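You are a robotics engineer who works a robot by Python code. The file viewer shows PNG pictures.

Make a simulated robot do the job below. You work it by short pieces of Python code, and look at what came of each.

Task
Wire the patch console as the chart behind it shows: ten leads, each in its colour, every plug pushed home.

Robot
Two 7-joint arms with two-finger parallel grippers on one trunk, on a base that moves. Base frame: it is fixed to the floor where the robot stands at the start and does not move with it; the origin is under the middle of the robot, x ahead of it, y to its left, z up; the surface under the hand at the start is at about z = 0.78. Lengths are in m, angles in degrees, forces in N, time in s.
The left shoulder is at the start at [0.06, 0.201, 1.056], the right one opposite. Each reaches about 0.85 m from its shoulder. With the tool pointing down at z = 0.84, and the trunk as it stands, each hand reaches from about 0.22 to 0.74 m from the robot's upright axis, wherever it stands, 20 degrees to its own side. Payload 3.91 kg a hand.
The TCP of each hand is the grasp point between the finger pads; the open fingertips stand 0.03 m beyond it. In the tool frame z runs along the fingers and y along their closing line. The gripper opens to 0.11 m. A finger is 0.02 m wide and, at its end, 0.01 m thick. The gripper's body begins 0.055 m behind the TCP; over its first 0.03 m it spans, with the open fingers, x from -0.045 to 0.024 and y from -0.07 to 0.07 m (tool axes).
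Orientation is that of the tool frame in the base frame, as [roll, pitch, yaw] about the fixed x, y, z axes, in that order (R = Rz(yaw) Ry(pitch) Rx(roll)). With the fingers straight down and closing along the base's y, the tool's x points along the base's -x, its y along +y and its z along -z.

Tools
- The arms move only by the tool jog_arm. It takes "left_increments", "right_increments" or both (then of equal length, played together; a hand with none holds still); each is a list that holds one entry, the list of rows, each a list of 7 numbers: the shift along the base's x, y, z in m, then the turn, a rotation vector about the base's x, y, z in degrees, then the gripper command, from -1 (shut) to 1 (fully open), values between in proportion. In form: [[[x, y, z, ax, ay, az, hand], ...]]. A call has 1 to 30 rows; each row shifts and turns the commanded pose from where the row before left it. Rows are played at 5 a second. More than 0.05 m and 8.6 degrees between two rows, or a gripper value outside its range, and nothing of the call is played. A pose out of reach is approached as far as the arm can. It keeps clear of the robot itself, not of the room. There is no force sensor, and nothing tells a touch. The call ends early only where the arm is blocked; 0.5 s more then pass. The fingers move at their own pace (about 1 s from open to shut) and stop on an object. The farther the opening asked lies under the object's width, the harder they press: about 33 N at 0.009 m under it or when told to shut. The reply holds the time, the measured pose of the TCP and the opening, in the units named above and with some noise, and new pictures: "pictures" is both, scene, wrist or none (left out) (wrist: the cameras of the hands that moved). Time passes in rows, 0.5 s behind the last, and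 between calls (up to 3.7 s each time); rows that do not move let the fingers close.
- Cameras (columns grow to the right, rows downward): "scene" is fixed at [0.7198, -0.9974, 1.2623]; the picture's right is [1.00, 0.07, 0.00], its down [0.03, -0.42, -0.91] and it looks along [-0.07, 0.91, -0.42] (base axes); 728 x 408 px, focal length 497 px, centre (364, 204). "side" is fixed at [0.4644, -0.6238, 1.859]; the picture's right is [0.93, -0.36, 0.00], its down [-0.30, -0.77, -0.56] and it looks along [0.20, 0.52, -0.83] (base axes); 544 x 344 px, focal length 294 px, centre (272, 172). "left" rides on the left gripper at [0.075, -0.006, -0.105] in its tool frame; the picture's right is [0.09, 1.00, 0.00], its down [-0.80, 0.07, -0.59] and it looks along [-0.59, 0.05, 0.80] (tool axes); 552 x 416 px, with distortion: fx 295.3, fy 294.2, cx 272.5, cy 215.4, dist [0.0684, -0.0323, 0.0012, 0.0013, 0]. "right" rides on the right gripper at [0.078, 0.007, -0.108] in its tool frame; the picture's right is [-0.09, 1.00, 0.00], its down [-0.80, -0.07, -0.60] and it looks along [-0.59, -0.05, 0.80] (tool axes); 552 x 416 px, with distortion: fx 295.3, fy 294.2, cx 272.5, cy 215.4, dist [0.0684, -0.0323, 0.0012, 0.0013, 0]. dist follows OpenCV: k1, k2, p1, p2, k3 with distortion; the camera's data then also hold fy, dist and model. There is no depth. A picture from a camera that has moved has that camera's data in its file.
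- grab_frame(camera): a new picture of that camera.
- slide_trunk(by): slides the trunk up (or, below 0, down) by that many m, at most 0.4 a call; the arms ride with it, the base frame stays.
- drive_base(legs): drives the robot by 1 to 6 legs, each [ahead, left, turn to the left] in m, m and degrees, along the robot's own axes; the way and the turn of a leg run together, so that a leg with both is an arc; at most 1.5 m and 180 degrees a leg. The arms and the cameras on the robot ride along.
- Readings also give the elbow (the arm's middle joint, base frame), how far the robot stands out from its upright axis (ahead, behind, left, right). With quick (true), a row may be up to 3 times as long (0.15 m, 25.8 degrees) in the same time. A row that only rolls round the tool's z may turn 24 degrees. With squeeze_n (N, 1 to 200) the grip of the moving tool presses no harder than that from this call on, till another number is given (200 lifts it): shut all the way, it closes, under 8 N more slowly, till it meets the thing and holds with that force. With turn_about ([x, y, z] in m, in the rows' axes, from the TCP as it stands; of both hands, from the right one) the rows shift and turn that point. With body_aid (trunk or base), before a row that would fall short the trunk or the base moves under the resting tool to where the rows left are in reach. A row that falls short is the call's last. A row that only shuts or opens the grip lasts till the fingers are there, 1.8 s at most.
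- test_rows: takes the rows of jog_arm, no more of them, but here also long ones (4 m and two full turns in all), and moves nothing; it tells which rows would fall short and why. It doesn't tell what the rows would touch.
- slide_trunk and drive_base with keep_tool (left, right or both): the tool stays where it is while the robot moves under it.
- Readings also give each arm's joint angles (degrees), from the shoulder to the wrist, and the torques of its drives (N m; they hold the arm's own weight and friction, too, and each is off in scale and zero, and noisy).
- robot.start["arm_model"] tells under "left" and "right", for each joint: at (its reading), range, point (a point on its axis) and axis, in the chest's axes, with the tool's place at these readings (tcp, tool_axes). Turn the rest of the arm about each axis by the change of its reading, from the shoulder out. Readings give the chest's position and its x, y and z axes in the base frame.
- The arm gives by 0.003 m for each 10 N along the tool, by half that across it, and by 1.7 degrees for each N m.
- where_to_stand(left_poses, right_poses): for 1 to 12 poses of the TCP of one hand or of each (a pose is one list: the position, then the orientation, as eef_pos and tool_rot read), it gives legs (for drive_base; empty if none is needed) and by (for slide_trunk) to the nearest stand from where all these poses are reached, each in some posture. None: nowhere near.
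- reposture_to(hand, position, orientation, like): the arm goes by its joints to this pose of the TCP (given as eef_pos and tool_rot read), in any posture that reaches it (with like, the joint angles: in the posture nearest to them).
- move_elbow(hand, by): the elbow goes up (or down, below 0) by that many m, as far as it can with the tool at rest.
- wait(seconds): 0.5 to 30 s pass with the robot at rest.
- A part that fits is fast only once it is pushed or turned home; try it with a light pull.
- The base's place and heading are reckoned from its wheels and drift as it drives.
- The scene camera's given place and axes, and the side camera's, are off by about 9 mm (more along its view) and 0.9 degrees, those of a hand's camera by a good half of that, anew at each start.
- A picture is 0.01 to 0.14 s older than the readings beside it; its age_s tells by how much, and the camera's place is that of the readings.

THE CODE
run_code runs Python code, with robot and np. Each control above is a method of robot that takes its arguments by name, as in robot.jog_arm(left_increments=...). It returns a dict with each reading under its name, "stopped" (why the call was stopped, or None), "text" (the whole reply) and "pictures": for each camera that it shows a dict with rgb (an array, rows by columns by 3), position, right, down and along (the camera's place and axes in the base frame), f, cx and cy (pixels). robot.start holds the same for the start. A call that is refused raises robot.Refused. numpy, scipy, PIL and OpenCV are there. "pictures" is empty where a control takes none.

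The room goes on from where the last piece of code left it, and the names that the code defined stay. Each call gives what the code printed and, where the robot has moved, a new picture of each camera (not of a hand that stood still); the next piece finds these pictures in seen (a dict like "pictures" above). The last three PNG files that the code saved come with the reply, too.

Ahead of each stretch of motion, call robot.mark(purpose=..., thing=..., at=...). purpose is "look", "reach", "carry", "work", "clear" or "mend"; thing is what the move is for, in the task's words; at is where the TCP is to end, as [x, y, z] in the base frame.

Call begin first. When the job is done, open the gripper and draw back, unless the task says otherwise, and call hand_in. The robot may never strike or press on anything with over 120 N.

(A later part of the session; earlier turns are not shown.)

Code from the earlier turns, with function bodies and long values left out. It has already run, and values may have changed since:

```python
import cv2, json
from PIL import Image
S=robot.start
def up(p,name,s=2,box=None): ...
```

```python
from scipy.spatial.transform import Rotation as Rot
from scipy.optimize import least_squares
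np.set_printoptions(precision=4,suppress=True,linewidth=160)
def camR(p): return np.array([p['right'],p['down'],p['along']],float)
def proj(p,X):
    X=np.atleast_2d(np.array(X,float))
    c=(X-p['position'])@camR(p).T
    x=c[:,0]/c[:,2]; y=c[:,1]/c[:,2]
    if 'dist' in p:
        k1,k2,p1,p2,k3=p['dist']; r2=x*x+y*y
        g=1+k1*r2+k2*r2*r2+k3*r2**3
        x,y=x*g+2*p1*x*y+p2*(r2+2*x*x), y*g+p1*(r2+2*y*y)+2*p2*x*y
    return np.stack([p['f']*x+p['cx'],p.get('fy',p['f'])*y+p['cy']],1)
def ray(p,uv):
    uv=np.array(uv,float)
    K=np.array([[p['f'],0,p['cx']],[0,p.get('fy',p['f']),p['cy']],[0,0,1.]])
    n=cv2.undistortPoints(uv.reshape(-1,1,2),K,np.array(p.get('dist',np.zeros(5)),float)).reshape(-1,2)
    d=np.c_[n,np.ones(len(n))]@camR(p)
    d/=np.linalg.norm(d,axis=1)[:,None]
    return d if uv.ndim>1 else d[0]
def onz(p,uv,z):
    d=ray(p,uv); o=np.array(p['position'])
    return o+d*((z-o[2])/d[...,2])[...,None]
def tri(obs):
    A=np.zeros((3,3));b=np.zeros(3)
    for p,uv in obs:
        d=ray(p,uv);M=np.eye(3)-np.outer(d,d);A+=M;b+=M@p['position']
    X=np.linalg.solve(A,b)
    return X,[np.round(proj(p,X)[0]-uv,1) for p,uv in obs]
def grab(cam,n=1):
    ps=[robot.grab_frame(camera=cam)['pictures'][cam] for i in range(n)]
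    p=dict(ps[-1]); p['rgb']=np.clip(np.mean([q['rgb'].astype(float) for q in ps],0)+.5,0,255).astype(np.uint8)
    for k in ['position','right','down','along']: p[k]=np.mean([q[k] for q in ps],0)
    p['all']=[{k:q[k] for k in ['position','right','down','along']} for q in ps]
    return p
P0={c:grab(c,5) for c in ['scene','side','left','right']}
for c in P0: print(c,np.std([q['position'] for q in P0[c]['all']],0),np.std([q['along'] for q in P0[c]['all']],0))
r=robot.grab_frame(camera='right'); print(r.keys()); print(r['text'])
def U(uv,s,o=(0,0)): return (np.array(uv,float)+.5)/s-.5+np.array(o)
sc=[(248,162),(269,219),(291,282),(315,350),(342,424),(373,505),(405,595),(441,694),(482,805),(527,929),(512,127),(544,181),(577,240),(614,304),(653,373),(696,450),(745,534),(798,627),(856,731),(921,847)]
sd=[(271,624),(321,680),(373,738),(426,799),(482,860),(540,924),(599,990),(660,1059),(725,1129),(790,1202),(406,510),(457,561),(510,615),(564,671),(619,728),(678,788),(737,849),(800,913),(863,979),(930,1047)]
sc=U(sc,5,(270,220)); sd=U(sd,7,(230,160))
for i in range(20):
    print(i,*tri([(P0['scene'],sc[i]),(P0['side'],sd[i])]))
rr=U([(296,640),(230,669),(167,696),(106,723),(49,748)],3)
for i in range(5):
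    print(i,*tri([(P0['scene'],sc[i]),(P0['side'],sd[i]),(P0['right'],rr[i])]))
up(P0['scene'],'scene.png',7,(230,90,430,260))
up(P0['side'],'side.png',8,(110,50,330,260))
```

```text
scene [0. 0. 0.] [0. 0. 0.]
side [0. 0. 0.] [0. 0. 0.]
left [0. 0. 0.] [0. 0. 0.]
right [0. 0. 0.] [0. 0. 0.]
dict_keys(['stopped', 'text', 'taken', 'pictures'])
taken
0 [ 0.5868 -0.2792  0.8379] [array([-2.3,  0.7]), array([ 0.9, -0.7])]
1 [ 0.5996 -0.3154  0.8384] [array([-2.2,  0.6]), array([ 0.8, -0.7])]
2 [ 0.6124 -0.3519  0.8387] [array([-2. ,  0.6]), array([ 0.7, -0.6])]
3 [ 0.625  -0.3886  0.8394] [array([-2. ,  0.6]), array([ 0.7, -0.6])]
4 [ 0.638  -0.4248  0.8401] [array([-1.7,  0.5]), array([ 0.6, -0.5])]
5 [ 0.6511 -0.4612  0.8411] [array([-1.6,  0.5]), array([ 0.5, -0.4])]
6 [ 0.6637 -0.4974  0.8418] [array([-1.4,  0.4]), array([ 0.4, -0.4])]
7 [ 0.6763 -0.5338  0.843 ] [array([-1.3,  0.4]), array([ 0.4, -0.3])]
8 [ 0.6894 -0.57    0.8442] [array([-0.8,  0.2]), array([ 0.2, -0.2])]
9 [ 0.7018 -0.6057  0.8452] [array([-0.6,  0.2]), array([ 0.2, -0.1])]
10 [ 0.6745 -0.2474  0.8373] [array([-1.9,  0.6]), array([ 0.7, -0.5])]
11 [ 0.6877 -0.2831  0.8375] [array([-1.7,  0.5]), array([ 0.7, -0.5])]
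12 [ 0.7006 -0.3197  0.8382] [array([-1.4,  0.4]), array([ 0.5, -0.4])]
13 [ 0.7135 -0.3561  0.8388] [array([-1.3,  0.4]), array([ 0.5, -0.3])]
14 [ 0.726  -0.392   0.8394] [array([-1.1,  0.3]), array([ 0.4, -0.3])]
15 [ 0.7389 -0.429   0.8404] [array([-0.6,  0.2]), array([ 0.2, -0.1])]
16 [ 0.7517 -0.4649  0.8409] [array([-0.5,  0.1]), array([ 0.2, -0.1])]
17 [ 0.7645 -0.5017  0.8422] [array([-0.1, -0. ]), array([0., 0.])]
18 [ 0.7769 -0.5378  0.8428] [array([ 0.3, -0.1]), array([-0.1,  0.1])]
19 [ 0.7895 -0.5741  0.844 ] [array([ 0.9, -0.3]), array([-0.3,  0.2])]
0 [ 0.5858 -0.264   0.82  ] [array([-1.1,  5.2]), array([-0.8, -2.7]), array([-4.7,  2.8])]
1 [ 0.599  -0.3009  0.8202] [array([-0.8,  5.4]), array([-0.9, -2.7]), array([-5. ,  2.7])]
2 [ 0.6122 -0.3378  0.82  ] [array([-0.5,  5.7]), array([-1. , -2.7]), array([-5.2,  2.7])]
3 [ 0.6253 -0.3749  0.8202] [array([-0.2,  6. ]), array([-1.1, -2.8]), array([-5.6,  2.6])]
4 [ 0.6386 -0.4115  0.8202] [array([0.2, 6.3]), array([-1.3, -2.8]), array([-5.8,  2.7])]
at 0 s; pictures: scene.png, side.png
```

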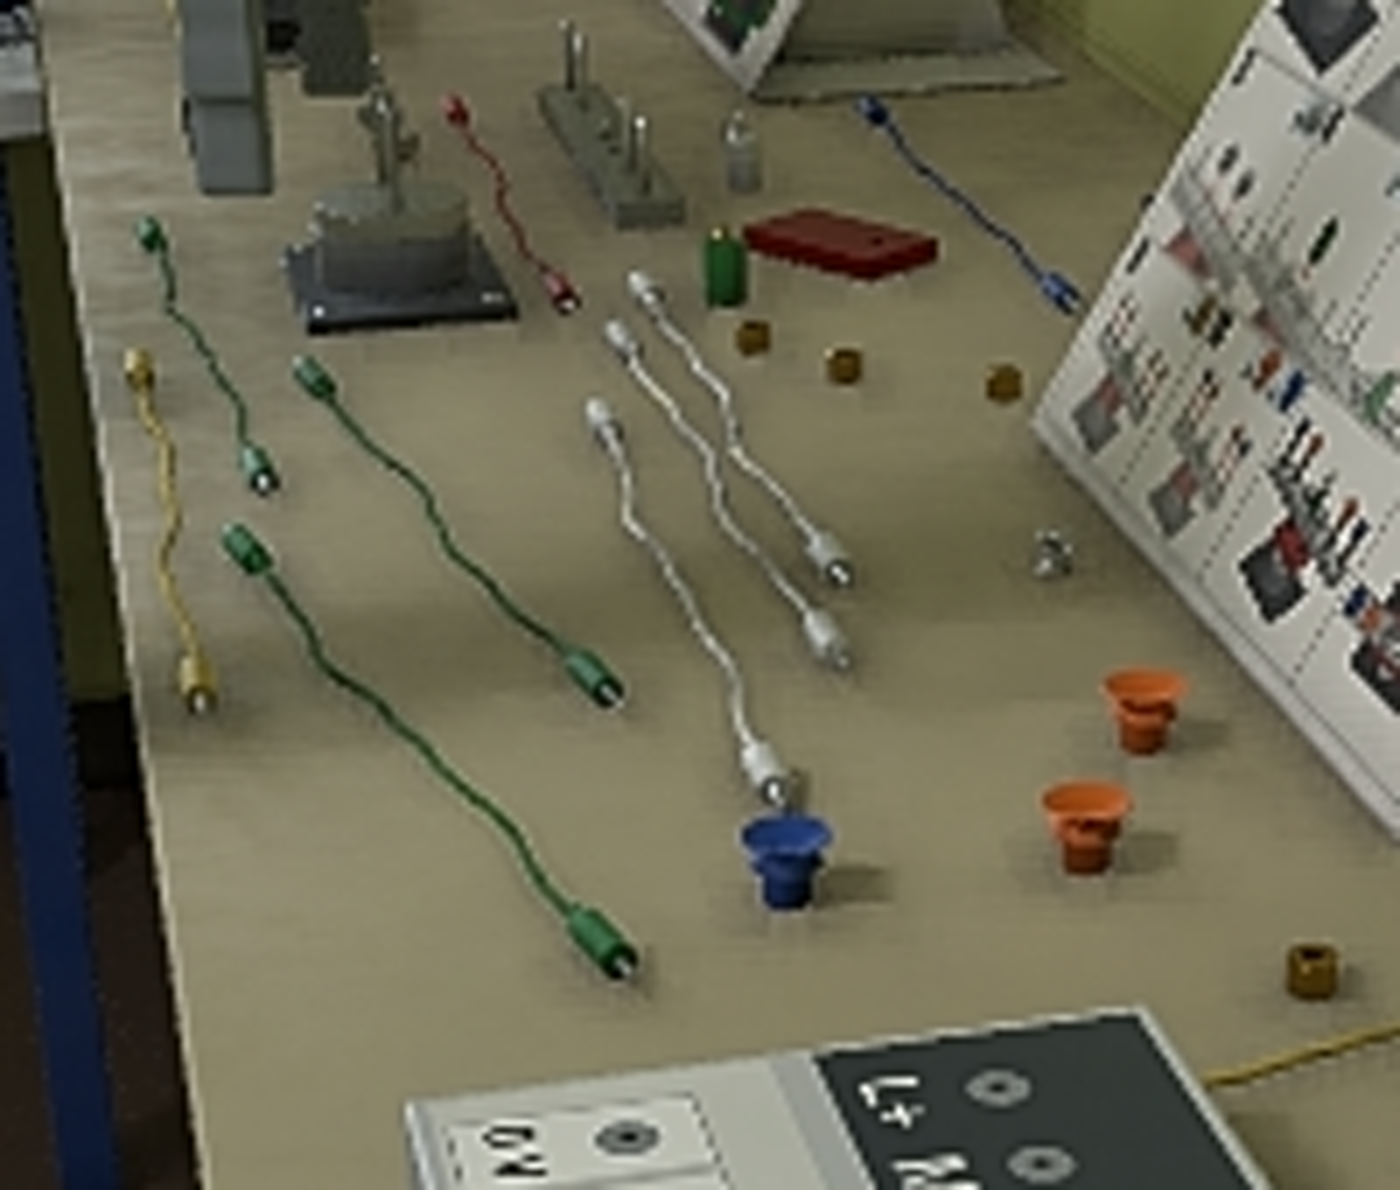

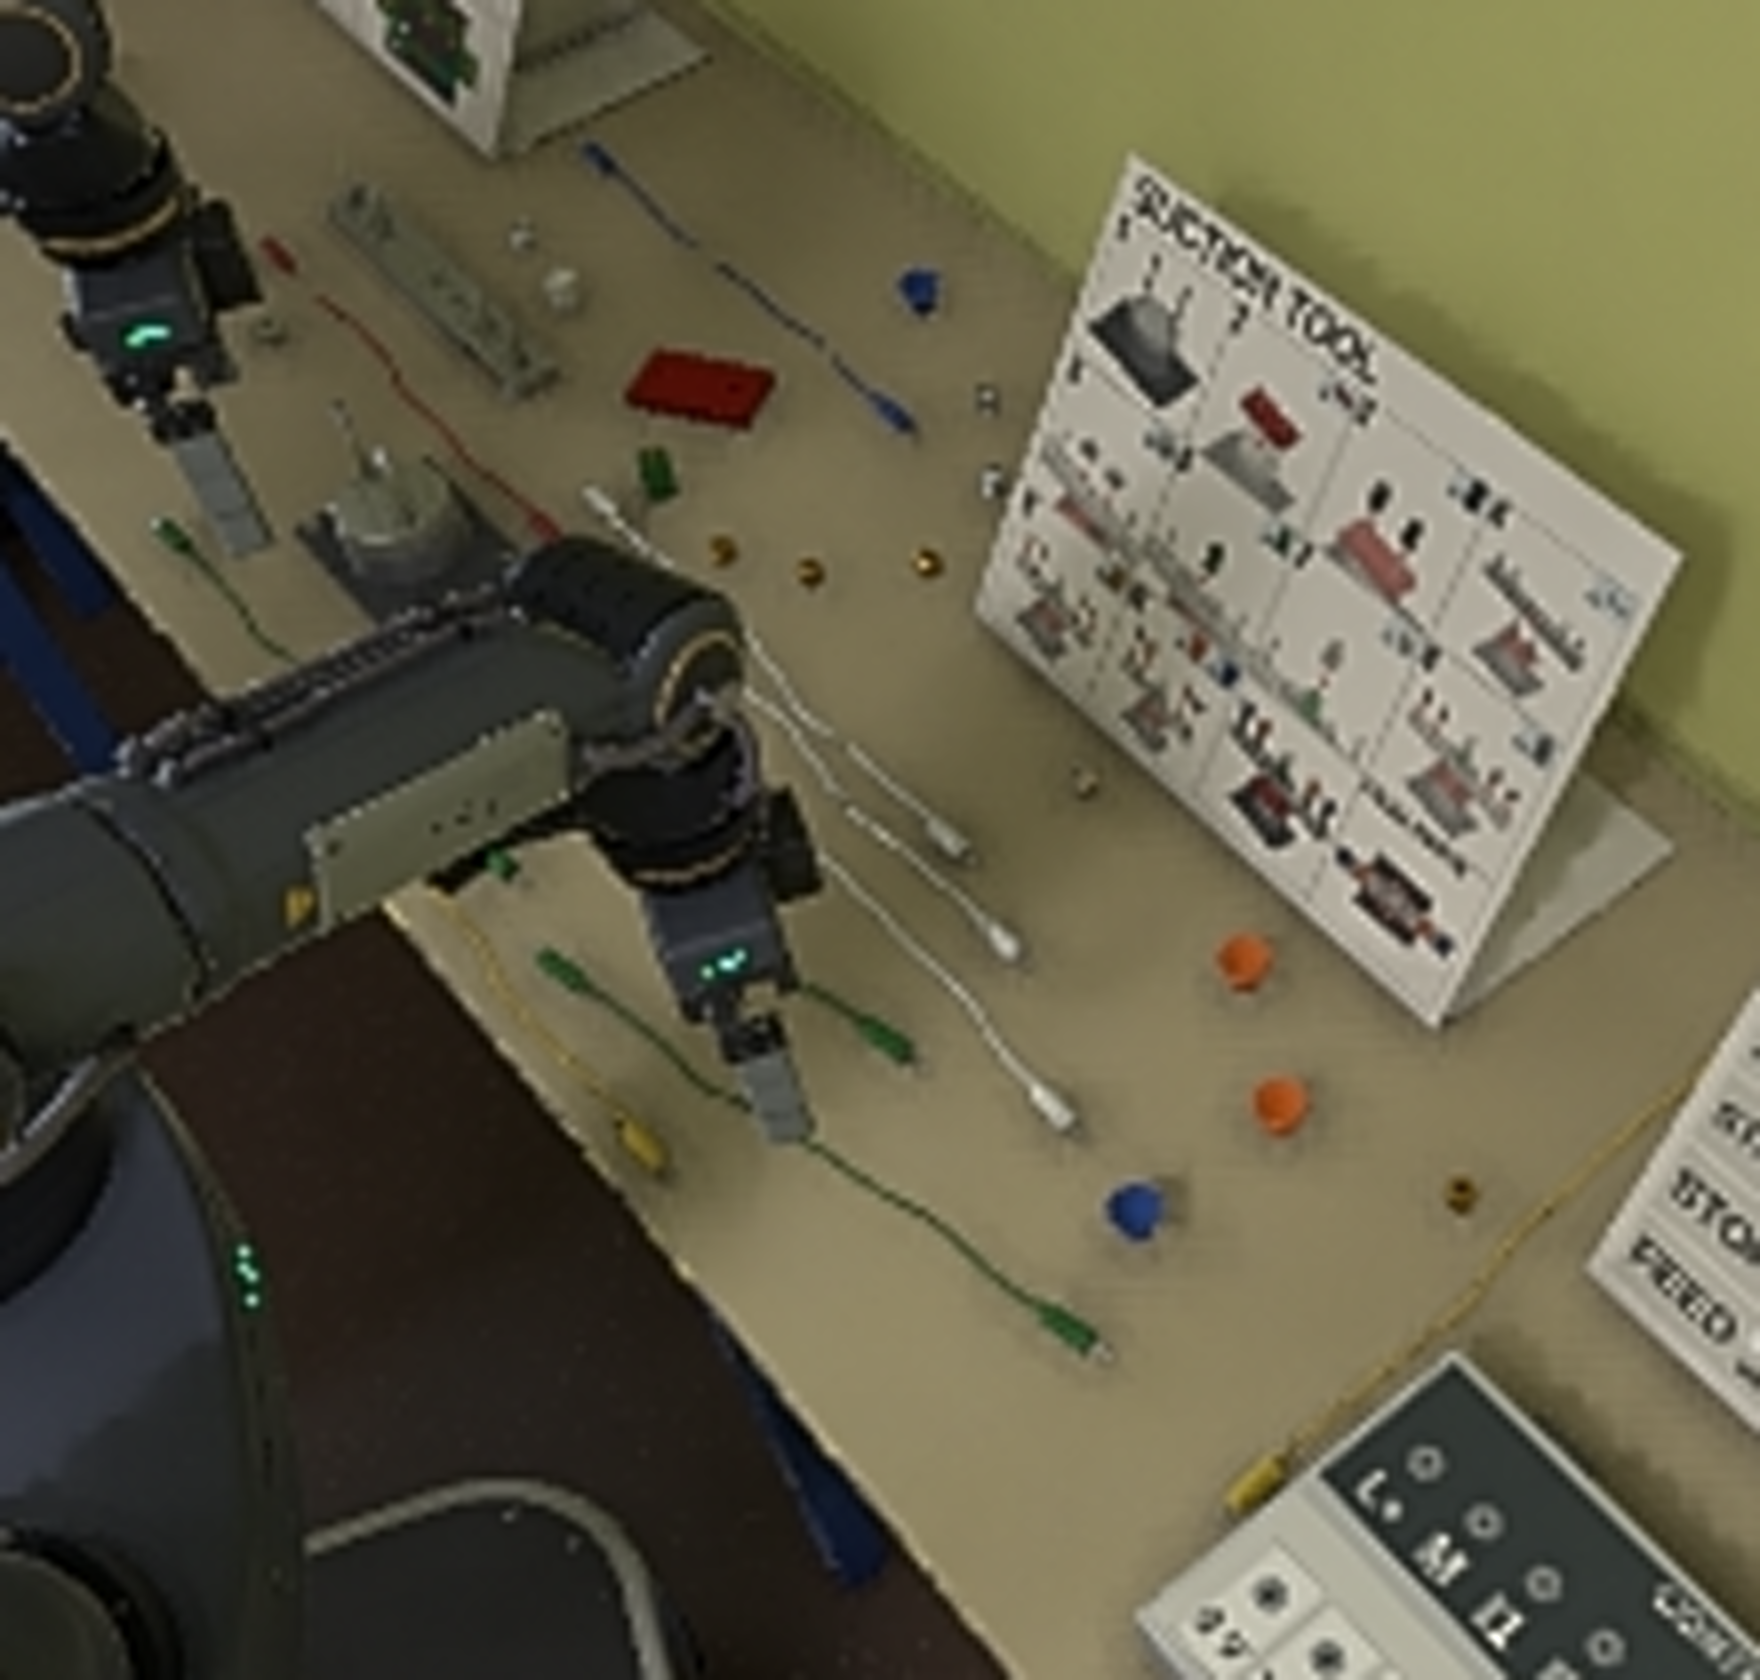

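```python
def sc7(uv): return U(uv,7,(230,90))
def sd8(uv): return U(uv,8,(110,50))
def h3(uv): return U(uv,3)
pl={ # plug body centres
'G1a':dict(scene=sc7((604,943)),side=sd8((1070,1330)),right=h3((683,496)),left=h3((85,567))),
'G1b':dict(scene=sc7((245,548)),side=sd8((561,971)),left=h3((610,287))),
'G2a':dict(scene=sc7((596,678)),side=sd8((888,1041)),right=h3((1146,371))),
'G2b':dict(scene=sc7((312,376)),left=h3((1037,274))),
'G3a':dict(scene=sc7((258,470)),left=h3((797,266))),
'G3b':dict(scene=sc7((150,233)),side=sd8((173,536))),
'Y1a':dict(scene=sc7((197,681)),side=sd8((641,1146)),left=h3((340,296))),
'Y1b':dict(scene=sc7((138,368)),left=h3((1110,73))),
'W1a':dict(scene=sc7((765,770)),side=sd8((1053,1106)),right=h3((961,537))),
'W1b':dict(scene=sc7((600,417)),left=h3((901,516))),
'W2a':dict(scene=sc7((826,639)),side=sd8((1003,941)),left=h3((512,652))),
'W2b':dict(scene=sc7((620,339))),
'W3a':dict(scene=sc7((830,558)),side=sd8((946,838)),left=h3((638,653)),right=h3((1413,497))),
'W3b':dict(scene=sc7((643,289)),side=sd8((600,502)),left=h3((1238,520))),
'Ra':dict(scene=sc7((560,291)),side=sd8((545,524)),left=h3((1251,459))),
'Rb':dict(scene=sc7((455,110)),side=sd8((279,255))),
'Ba':dict(scene=sc7((1060,291)),side=sd8((893,413))),
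'Bb':dict(scene=sc7((871,110)),side=sd8((598,159))),
'Y2a':dict(side=sd8((1255,1484))),
}
cams=['scene','side','left','right']
def adj(p,d):
    q=dict(p);Rr=Rot.from_rotvec(d[3:]).as_matrix()
    q['position']=np.array(p['position'])+d[:3]
    for k in ['right','down','along']: q[k]=Rr@np.array(p[k])
    return q
def socks(c):
    x0,y0,z,th,pitch,gap=c
    u=np.array([np.sin(th),-np.cos(th),0]); n=np.array([np.cos(th),np.sin(th),0])
    return np.array([np.array([x0,y0,z])+u*pitch*(i%10)+n*gap*(i//10) for i in range(20)])
names=list(pl)
def f(x):
    C={c:adj(P0[c],x[6*i:6*i+6]) for i,c in enumerate(cams)}
    r=[]
    for i,c in enumerate(cams):
        s=(0.006,0.01) if i<2 else (0.003,0.006)
        r+=list(x[6*i:6*i+3]/s[0])+list(x[6*i+3:6*i+6]/s[1])
    K=socks(x[24:30]); z=x[30]
    r+=list(((proj(C['scene'],K)-sc)/0.3).ravel())+list(((proj(C['side'],K)-sd)/0.3).ravel())+list(((proj(C['right'],K[:5])-rr)/0.4).ravel())
    for j,n in enumerate(names):
        X=[x[31+2*j],x[32+2*j],z]
        for c,uv in pl[n].items(): r+=list((proj(C[c],X)[0]-uv)/0.5)
    return np.array(r)
x0=np.r_[np.zeros(24),0.586,-0.27,0.83,0.34,0.04,0.095,0.786,np.array([onz(P0[list(pl[n])[0]],pl[n][list(pl[n])[0]],0.786)[:2] for n in names]).ravel()]
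sol=least_squares(f,x0); x=sol.x
print(np.sqrt(np.mean(sol.fun**2)),np.abs(sol.fun).max()); print(x[:24].reshape(4,6)); print(x[24:31],np.degrees(x[27]))
cov=np.linalg.inv(sol.jac.T@sol.jac); print(np.sqrt(np.diag(cov))[24:33])
PL={n:np.array([x[31+2*j],x[32+2*j],x[30]]) for j,n in enumerate(names)}
for n in PL: print(n,PL[n])
K0=socks(x[24:30]); print(K0)
C0={c:adj(P0[c],x[6*i:6*i+6]) for i,c in enumerate(cams)}
X0=x.copy()
def ortho(p,z,xr,yr,res=0.001):
    xs=np.arange(xr[1],xr[0],-res); ys=np.arange(yr[1],yr[0],-res)
    Y,X=np.meshgrid(ys,xs)
    uv=proj(p,np.c_[X.ravel(),Y.ravel(),np.full(X.size,z)]).astype(np.float32)
    return cv2.remap(p['rgb'],uv[:,0].reshape(X.shape),uv[:,1].reshape(X.shape),cv2.INTER_CUBIC)
Image.fromarray(ortho(C0['side'],x[30],(0.1,1.15),(-0.8,1.0))).save('o1.png')
Image.fromarray(ortho(C0['scene'],x[30],(0.1,1.15),(-0.8,1.0))).save('o2.png')
```

```text
0.4343879596797273 2.028665528950355
[[ 0.0022 -0.0048 -0.0015 -0.0065 -0.0003  0.0069]
 [ 0.0001  0.0051 -0.0116  0.0109  0.0039 -0.0085]
 [-0.0027  0.0016  0.0061 -0.0042 -0.0035  0.0045]
 [ 0.0021 -0.0017 -0.0028 -0.0052 -0.0009 -0.0075]]
[ 0.5831 -0.2616  0.8177  0.3431  0.0389  0.0961  0.779 ] 19.658316122572156
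[0.0025 0.0024 0.0029 0.0032 0.0002 0.0005 0.0031 0.0025 0.0023]
G1a [ 0.5453 -0.0836  0.779 ]
G1b [0.3518 0.2319 0.779 ]
G2a [0.5078 0.1168 0.779 ]
G2b [0.3267 0.439  0.779 ]
G3a [0.3332 0.3226 0.779 ]
G3b [0.1895 0.659  0.779 ]
Y1a [0.3696 0.1007 0.779 ]
Y1b [0.2451 0.4497 0.779 ]
W1a [0.5783 0.0421 0.779 ]
W1b [0.463  0.3933 0.779 ]
W2a [0.5853 0.1579 0.779 ]
W2b [0.4523 0.5062 0.779 ]
W3a [0.5775 0.2393 0.779 ]
W3b [0.4491 0.5854 0.779 ]
Ra [0.4116 0.5781 0.779 ]
Rb [0.2904 0.9171 0.779 ]
Ba [0.6482 0.5967 0.779 ]
Bb [0.5237 0.9393 0.779 ]
Y2a [ 0.6009 -0.1948  0.779 ]
[[ 0.5831 -0.2616  0.8177]
 [ 0.5962 -0.2983  0.8177]
 [ 0.6093 -0.3349  0.8177]
 [ 0.6224 -0.3716  0.8177]
 [ 0.6355 -0.4083  0.8177]
 [ 0.6486 -0.4449  0.8177]
 [ 0.6617 -0.4816  0.8177]
 [ 0.6748 -0.5182  0.8177]
 [ 0.6878 -0.5549  0.8177]
 [ 0.7009 -0.5916  0.8177]
 [ 0.6736 -0.2293  0.8177]
 [ 0.6867 -0.266   0.8177]
 [ 0.6998 -0.3026  0.8177]
 [ 0.7128 -0.3393  0.8177]
 [ 0.7259 -0.3759  0.8177]
 [ 0.739  -0.4126  0.8177]
 [ 0.7521 -0.4493  0.8177]
 [ 0.7652 -0.4859  0.8177]
 [ 0.7783 -0.5226  0.8177]
 [ 0.7914 -0.5592  0.8177]]
at 0 s; pictures: o1.png, o2.png
```

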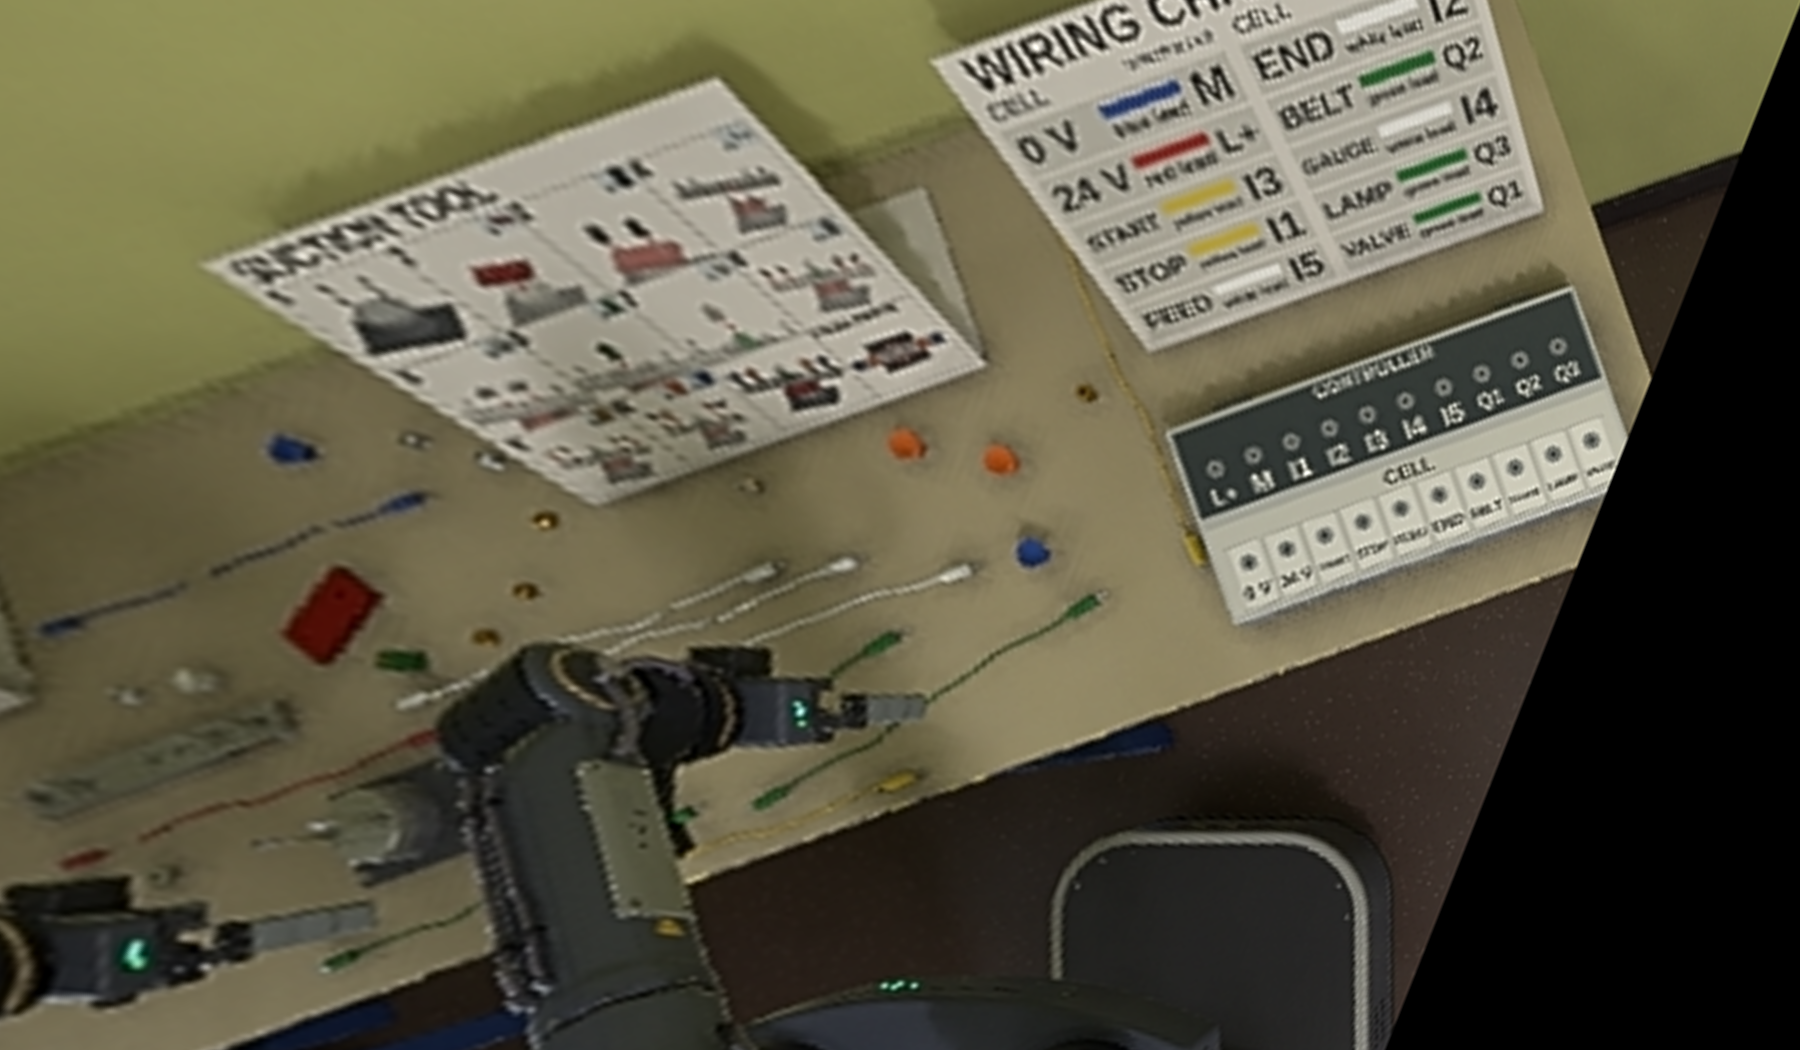

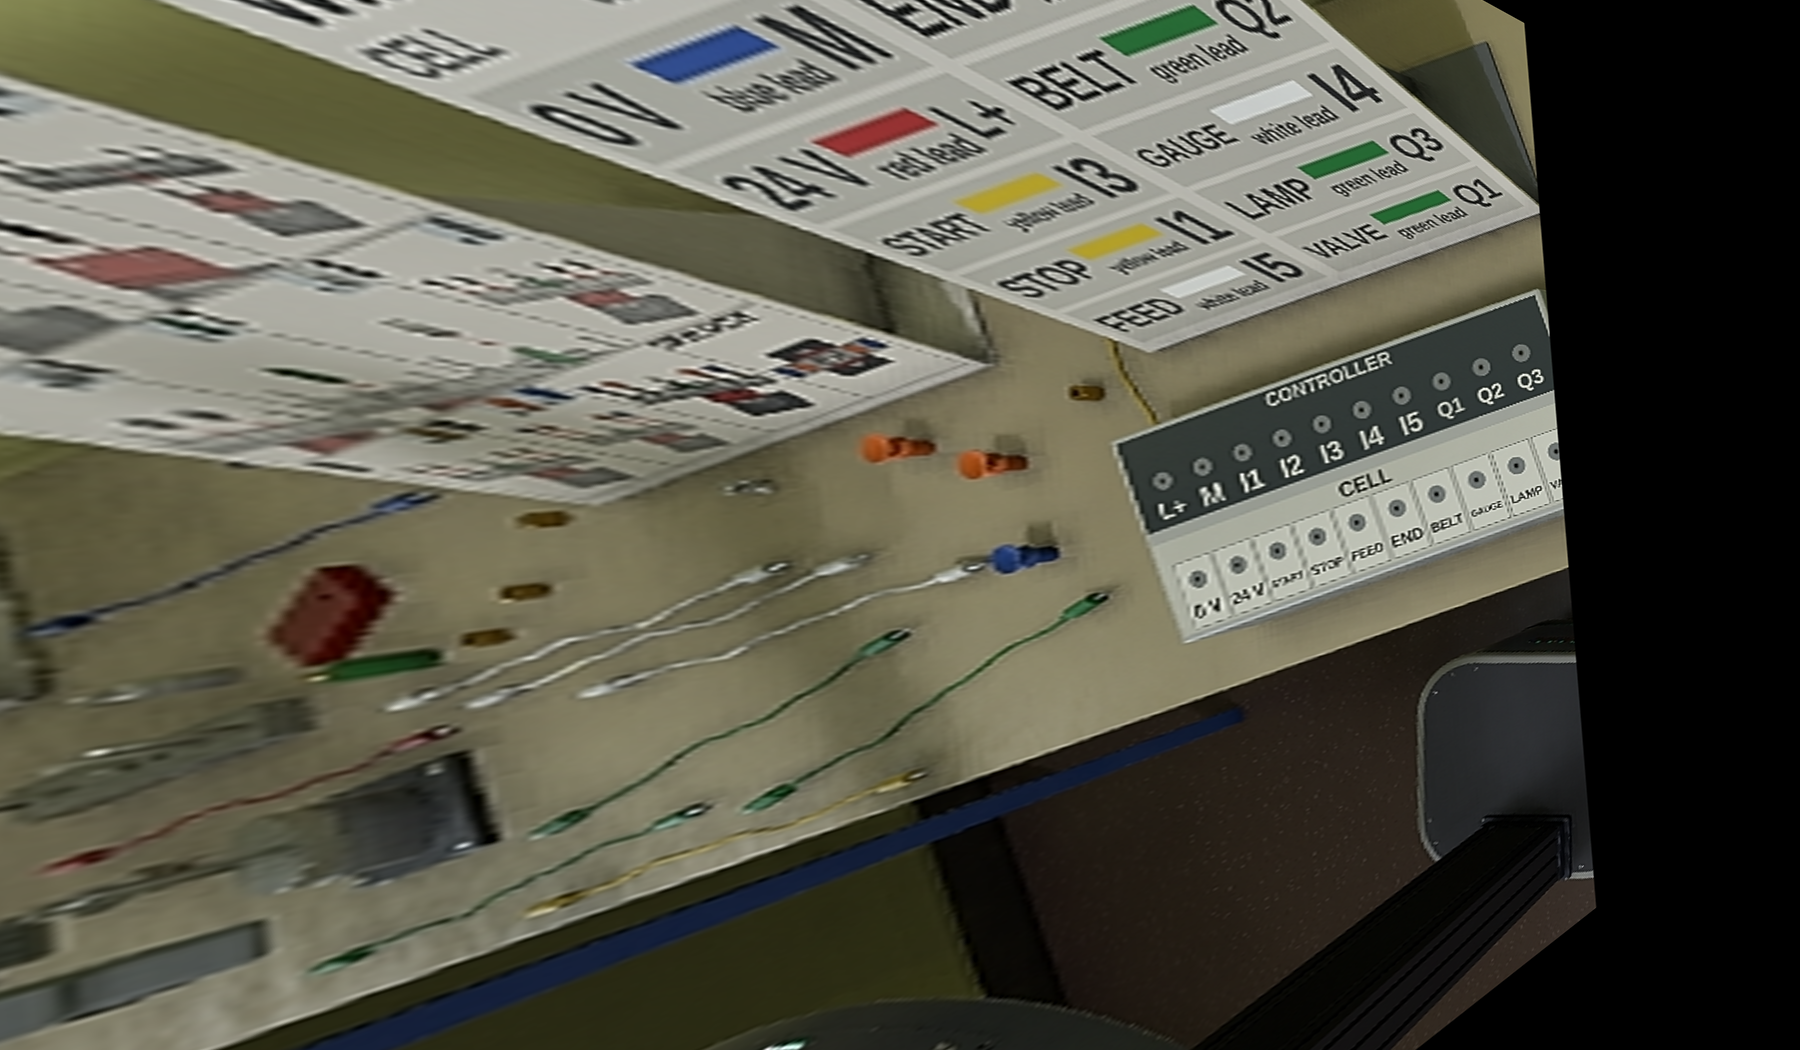

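```python
TH=X0[27]
RB=Rot.from_euler('z',TH).as_matrix()   # bench axes in base frame
def toB(p): return np.array(p)@RB
def frB(p): return np.array(p)@RB.T
for n in PL: print(n,toB(PL[n]))
print('sock',toB(K0[[0,9,10,19]]))
zt=X0[30]-0.006
print('edge',toB(onz(C0['left'],h3([(0,342),(560,172),(1130,0)]),zt)),toB(onz(C0['right'],h3([(0,492),(878,0)]),zt)),toB(onz(C0['side'],h3([(915,1030),(1110,1030),(1345,742),(290,262),(570,135)]),zt)))
print('legs',toB(onz(C0['left'],h3([(700,97),(705,122),(70,282),(82,300)]),0)),toB(onz(C0['side'],h3([(648,745),(660,735),(368,380)]),0)),toB(onz(C0['scene'],U([(605,655)],2.5),0)))
def s25(uv): return U(uv,2.5)
for nm,a,b in [('wchart BL',(1098,612),(925,628)),('wchart TL',(1313,271),(1034,448)),('wchart BR',(1432,1018),(1186,868)),('schart BR',(1075,523),(869,533)),('schart TR',(1256,222),(961,359)),('schart TL',(1071,148),(754,208)),('schart BL',(943,381),(696,381)),('3rd BR',(843,260),(516,209)),('3rd TR',(931,90),(546,48)),
  ('cons FL',(720,620),(756,756)),('cons BL',(983,586),(876,657)),('cons BR',(1268,1005),(1143,919)),('bluecup',(855,524),(756,604)),('or1',(962,512),(810,564)),('or2',(983,471),(796,510)),('nut',(1043,571),(878,598))]:
    X,e=tri([(C0['scene'],s25(a)),(C0['side'],h3(b))]); print(nm,toB(X),e)
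up(P0['scene'],'scene.png',9,(200,0,310,130))
up(P0['side'],'side.png',5,(0,130,240,344))
```

```text
G1a [ 0.4854 -0.2622  0.779 ]
G1b [0.4093 0.1    0.779 ]
G2a [ 0.5175 -0.0608  0.779 ]
G2b [0.4553 0.3035 0.779 ]
G3a [0.4223 0.1917 0.779 ]
G3b [0.4002 0.5569 0.779 ]
Y1a [ 0.3819 -0.0295  0.779 ]
Y1b [0.3821 0.3411 0.779 ]
W1a [ 0.5588 -0.1549  0.779 ]
W1b [0.5683 0.2146 0.779 ]
W2a [ 0.6043 -0.0482  0.779 ]
W2b [0.5963 0.3246 0.779 ]
W3a [0.6243 0.031  0.779 ]
W3b [0.6198 0.4002 0.779 ]
Ra [0.5821 0.406  0.779 ]
Rb [0.582  0.7659 0.779 ]
Ba [0.8112 0.3439 0.779 ]
Bb [0.8092 0.7083 0.779 ]
Y2a [ 0.5004 -0.3856  0.779 ]
sock [[ 0.4611 -0.4425  0.8177]
 [ 0.4611 -0.7929  0.8177]
 [ 0.5572 -0.4425  0.8177]
 [ 0.5572 -0.7929  0.8177]]
edge [[ 0.3624 -0.2123  0.773 ]
 [ 0.3583  0.0958  0.773 ]
 [ 0.3595  0.3517  0.773 ]] [[ 0.3584 -0.5437  0.773 ]
 [ 0.3581 -0.113   0.773 ]] [[ 0.3568 -0.738   0.773 ]
 [ 0.5108 -0.8735  0.773 ]
 [ 0.9818 -0.8713  0.773 ]
 [ 0.3608  0.9094  0.773 ]
 [ 0.9715  0.9114  0.773 ]]
legs [[ 0.3914  0.0627  0.    ]
 [ 0.4165  0.0602  0.    ]
 [ 0.3907 -0.8018  0.    ]
 [ 0.4138 -0.8033  0.    ]] [[0.3934 0.0227 0.    ]
 [0.4259 0.0239 0.    ]
 [0.415  1.4426 0.    ]] [[0.3048 0.9368 0.    ]]
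wchart BL [ 0.6996 -0.413   0.7808] [array([-0.4,  0.1]), array([ 0.1, -0.1])]
wchart TL [ 0.85   -0.4095  1.038 ] [array([-0.1,  0. ]), array([ 0., -0.])]
wchart BR [ 0.7    -0.828   0.7858] [array([ 1. , -0.3]), array([-0.3,  0.2])]
schart BR [ 0.749  -0.248   0.7753] [array([ 0.5, -0.2]), array([-0.3,  0.2])]
schart TR [ 0.8917 -0.2527  1.0385] [array([-0.2,  0. ]), array([ 0.1, -0. ])]
schart TL [0.892  0.1651 1.0359] [array([-0.2,  0.1]), array([ 0.1, -0.1])]
schart BL [0.7448 0.1648 0.772 ] [array([ 0., -0.]), array([-0.,  0.])]
3rd BR [0.7527 0.7597 0.7778] [array([ 0.3, -0.1]), array([-0.2,  0.1])]
3rd TR [0.9017 0.7684 1.034 ] [array([ 0.6, -0.3]), array([-0.4,  0.3])]
cons FL [ 0.4102 -0.4106  0.816 ] [array([-0.1, -0. ]), array([ 0., -0.])]
cons BL [ 0.6065 -0.4116  0.8164] [array([ 0.1, -0.1]), array([-0.1,  0.1])]
cons BR [ 0.6081 -0.8262  0.8176] [array([ 0.5, -0.2]), array([-0.2,  0.1])]
bluecup [ 0.5467 -0.2399  0.7954] [array([ 0.1, -0. ]), array([-0.,  0.])]
or1 [ 0.6432 -0.2405  0.7954] [array([ 0.1, -0.1]), array([-0.,  0.])]
or2 [ 0.6893 -0.157   0.7947] [array([-0.1,  0. ]), array([ 0., -0.])]
nut [ 0.6834 -0.3372  0.7805] [array([ 0., -0.]), array([-0.,  0.])]
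at 0 s; pictures: scene.png, side.png
```

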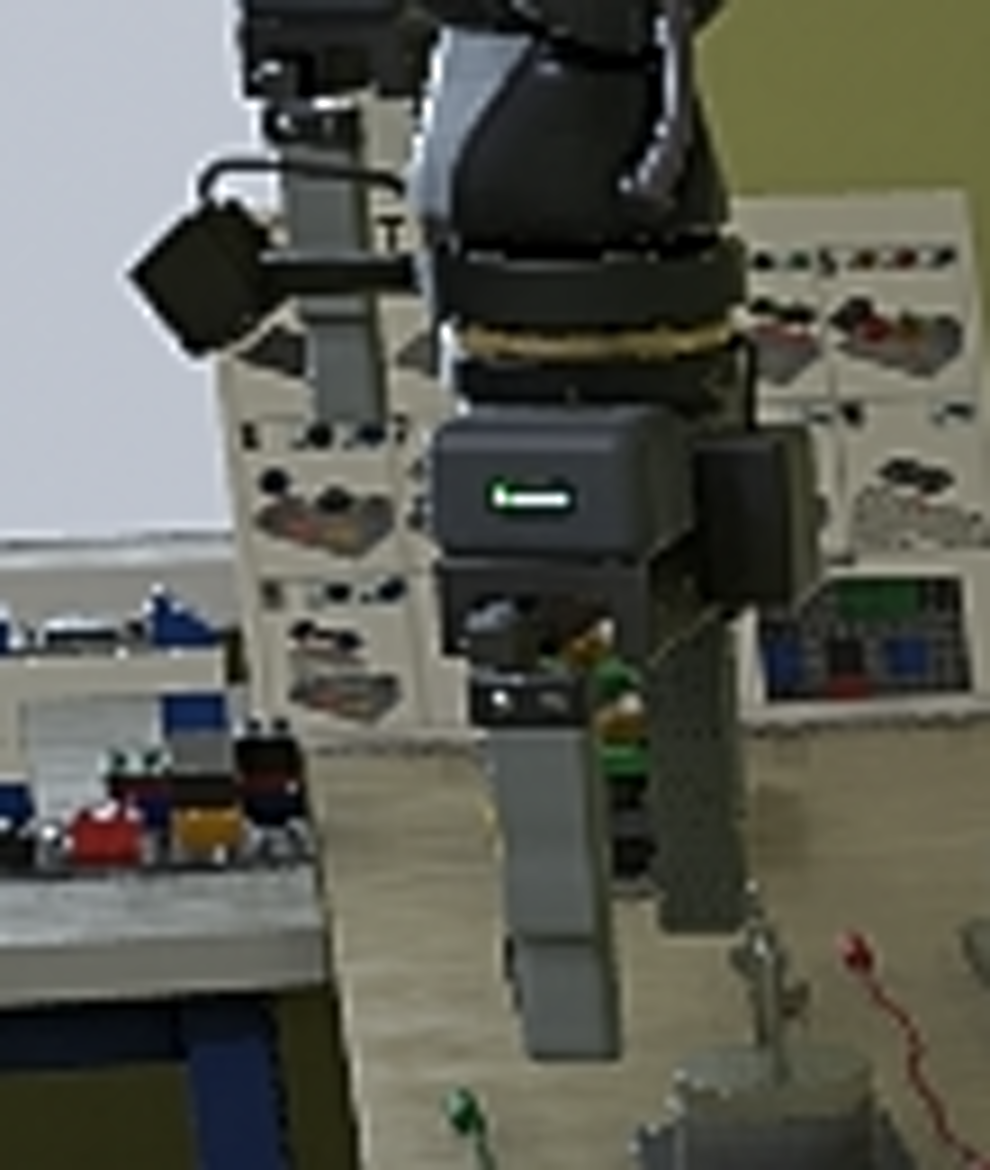

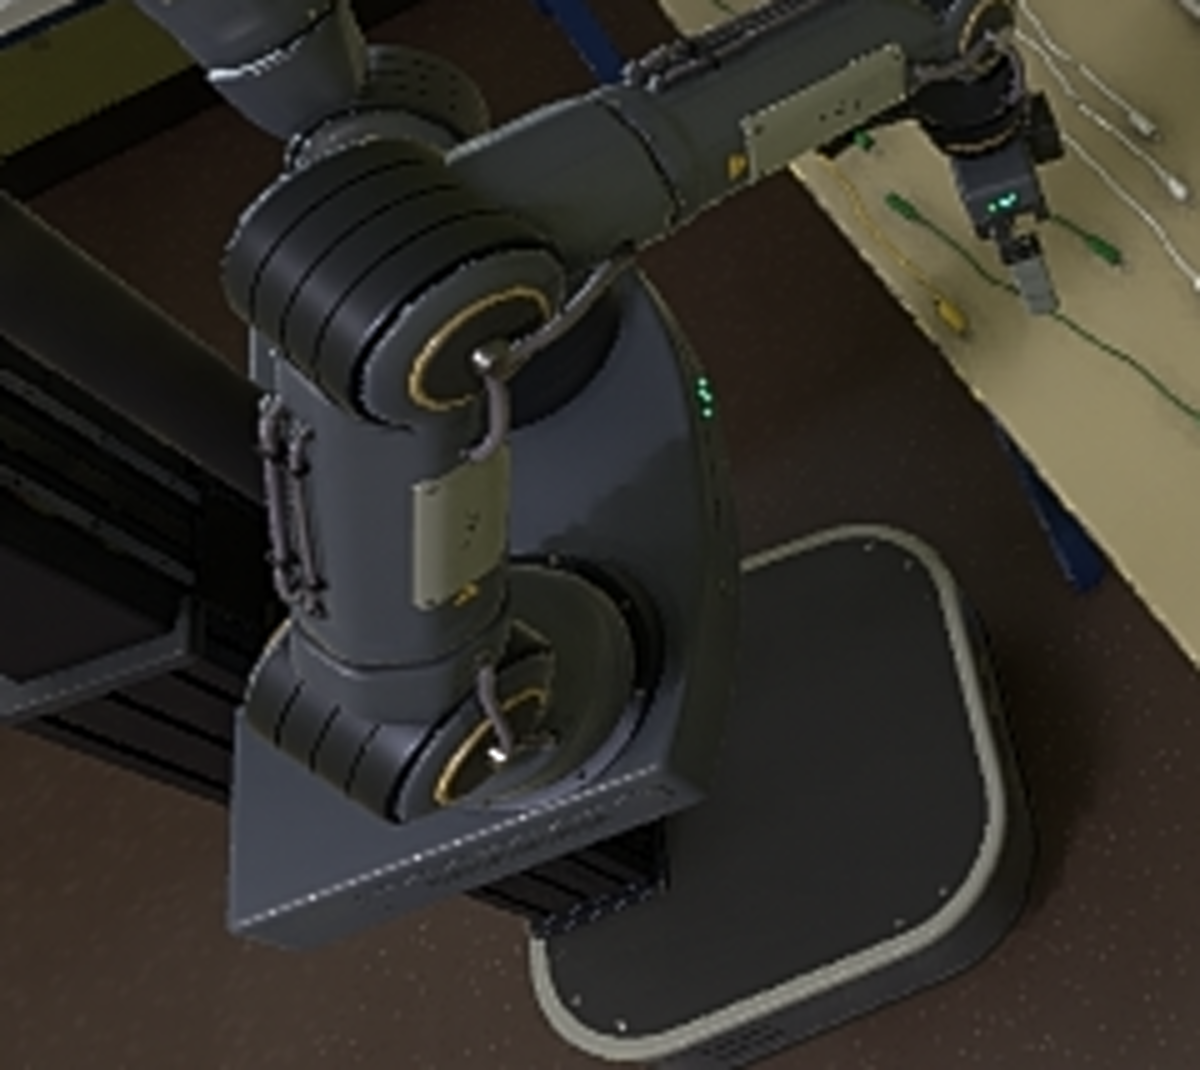

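```python
def RPY(r): return Rot.from_euler('xyz',r,degrees=True).as_matrix()
def toRPY(R): return Rot.from_matrix(R).as_euler('xyz',degrees=True)
# nominal mounts in the tool frame
MN={}
for h in ['left','right']:
    p=S['pictures'][h]; R=RPY(S[h+'_tool_rot']); t=np.array(S[h+'_eef_pos'])
    q={k:p[k] for k in ['f','fy','cx','cy','dist']}
    q['position']=R.T@(p['position']-t)
    for k in ['right','down','along']: q[k]=R.T@p[k]
    MN[h]=q; print(h,q)
    print(P0[h]['position'],p['position'],P0[h]['along'],p['along'])
def draw(p,pts,s,box=None,col=(255,0,0),im=None,lab=None):
    o=np.array(box[:2]) if box else np.zeros(2)
    if im is None:
        im=p['rgb']
        if box: im=im[box[1]:box[3],box[0]:box[2]]
        im=cv2.resize(im,None,fx=s,fy=s,interpolation=cv2.INTER_CUBIC)
    for i,uv in enumerate(pts):
        if not np.all(np.isfinite(uv)) or np.abs(uv).max()>3000: continue
        c=tuple(int(round(a)) for a in (np.array(uv)-o+.5)*s-.5)
        cv2.drawMarker(im,c,col,cv2.MARKER_CROSS,9,1)
        if lab: cv2.putText(im,str(lab[i]),(c[0]+4,c[1]-4),0,0.45,col,1)
    return im
def gam(p,g=0.7):
    q=dict(p); q['rgb']=(255*(p['rgb']/255.)**g).astype(np.uint8); return q
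for h in ['left','right']:
    g=0.055
    pts=proj(MN[h],[[sx*.01,sy*g,.03] for sy in (-1,1) for sx in (1,-1)]+[[.01,sy*(g+.01),.03] for sy in (-1,1)])
    a=draw(gam(P0[h]),pts,10,(125,135,205,235)); b=draw(gam(P0[h]),pts,10,(350,135,430,235))
    Image.fromarray(np.hstack([a,b])).save(h+'.png'); print(pts)
```

```text
left {'f': 295.3, 'fy': 294.2, 'cx': 272.5, 'cy': 215.4, 'dist': array([ 0.0684, -0.0323,  0.0012,  0.0013,  0.    ]), 'position': array([ 0.0752, -0.006 , -0.1035]), 'right': array([0.0874, 0.9962, 0.0003]), 'down': array([-0.8005,  0.0704, -0.5952]), 'along': array([-0.5929,  0.0518,  0.8037])}
[0.2256 0.3236 1.2316] [0.2256 0.3236 1.2316] [ 0.5915  0.0518 -0.8047] [ 0.5915  0.0518 -0.8047]
right {'f': 295.3, 'fy': 294.2, 'cx': 272.5, 'cy': 215.4, 'dist': array([ 0.0684, -0.0323,  0.0012,  0.0013,  0.    ]), 'position': array([ 0.0799,  0.0065, -0.1082]), 'right': array([-0.0872,  0.9962,  0.0004]), 'down': array([-0.8015, -0.0699, -0.594 ]), 'along': array([-0.5917, -0.0521,  0.8045])}
[ 0.3662 -0.0006  1.1474] [ 0.3662 -0.0006  1.1474] [ 0.5903 -0.0535 -0.8054] [ 0.5903 -0.0535 -0.8054]
[[159.2079 151.7873]
 [164.7627 187.3608]
 [382.8933 169.6346]
 [371.2356 202.6099]
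 [137.5971 149.9105]
 [402.8003 171.0769]]
[[167.1774 174.0179]
 [177.9099 205.3225]
 [380.9834 157.0473]
 [376.0216 190.8292]
 [148.254  175.3992]
 [401.7032 155.2768]]
at 0 s; pictures: left.png, right.png
```

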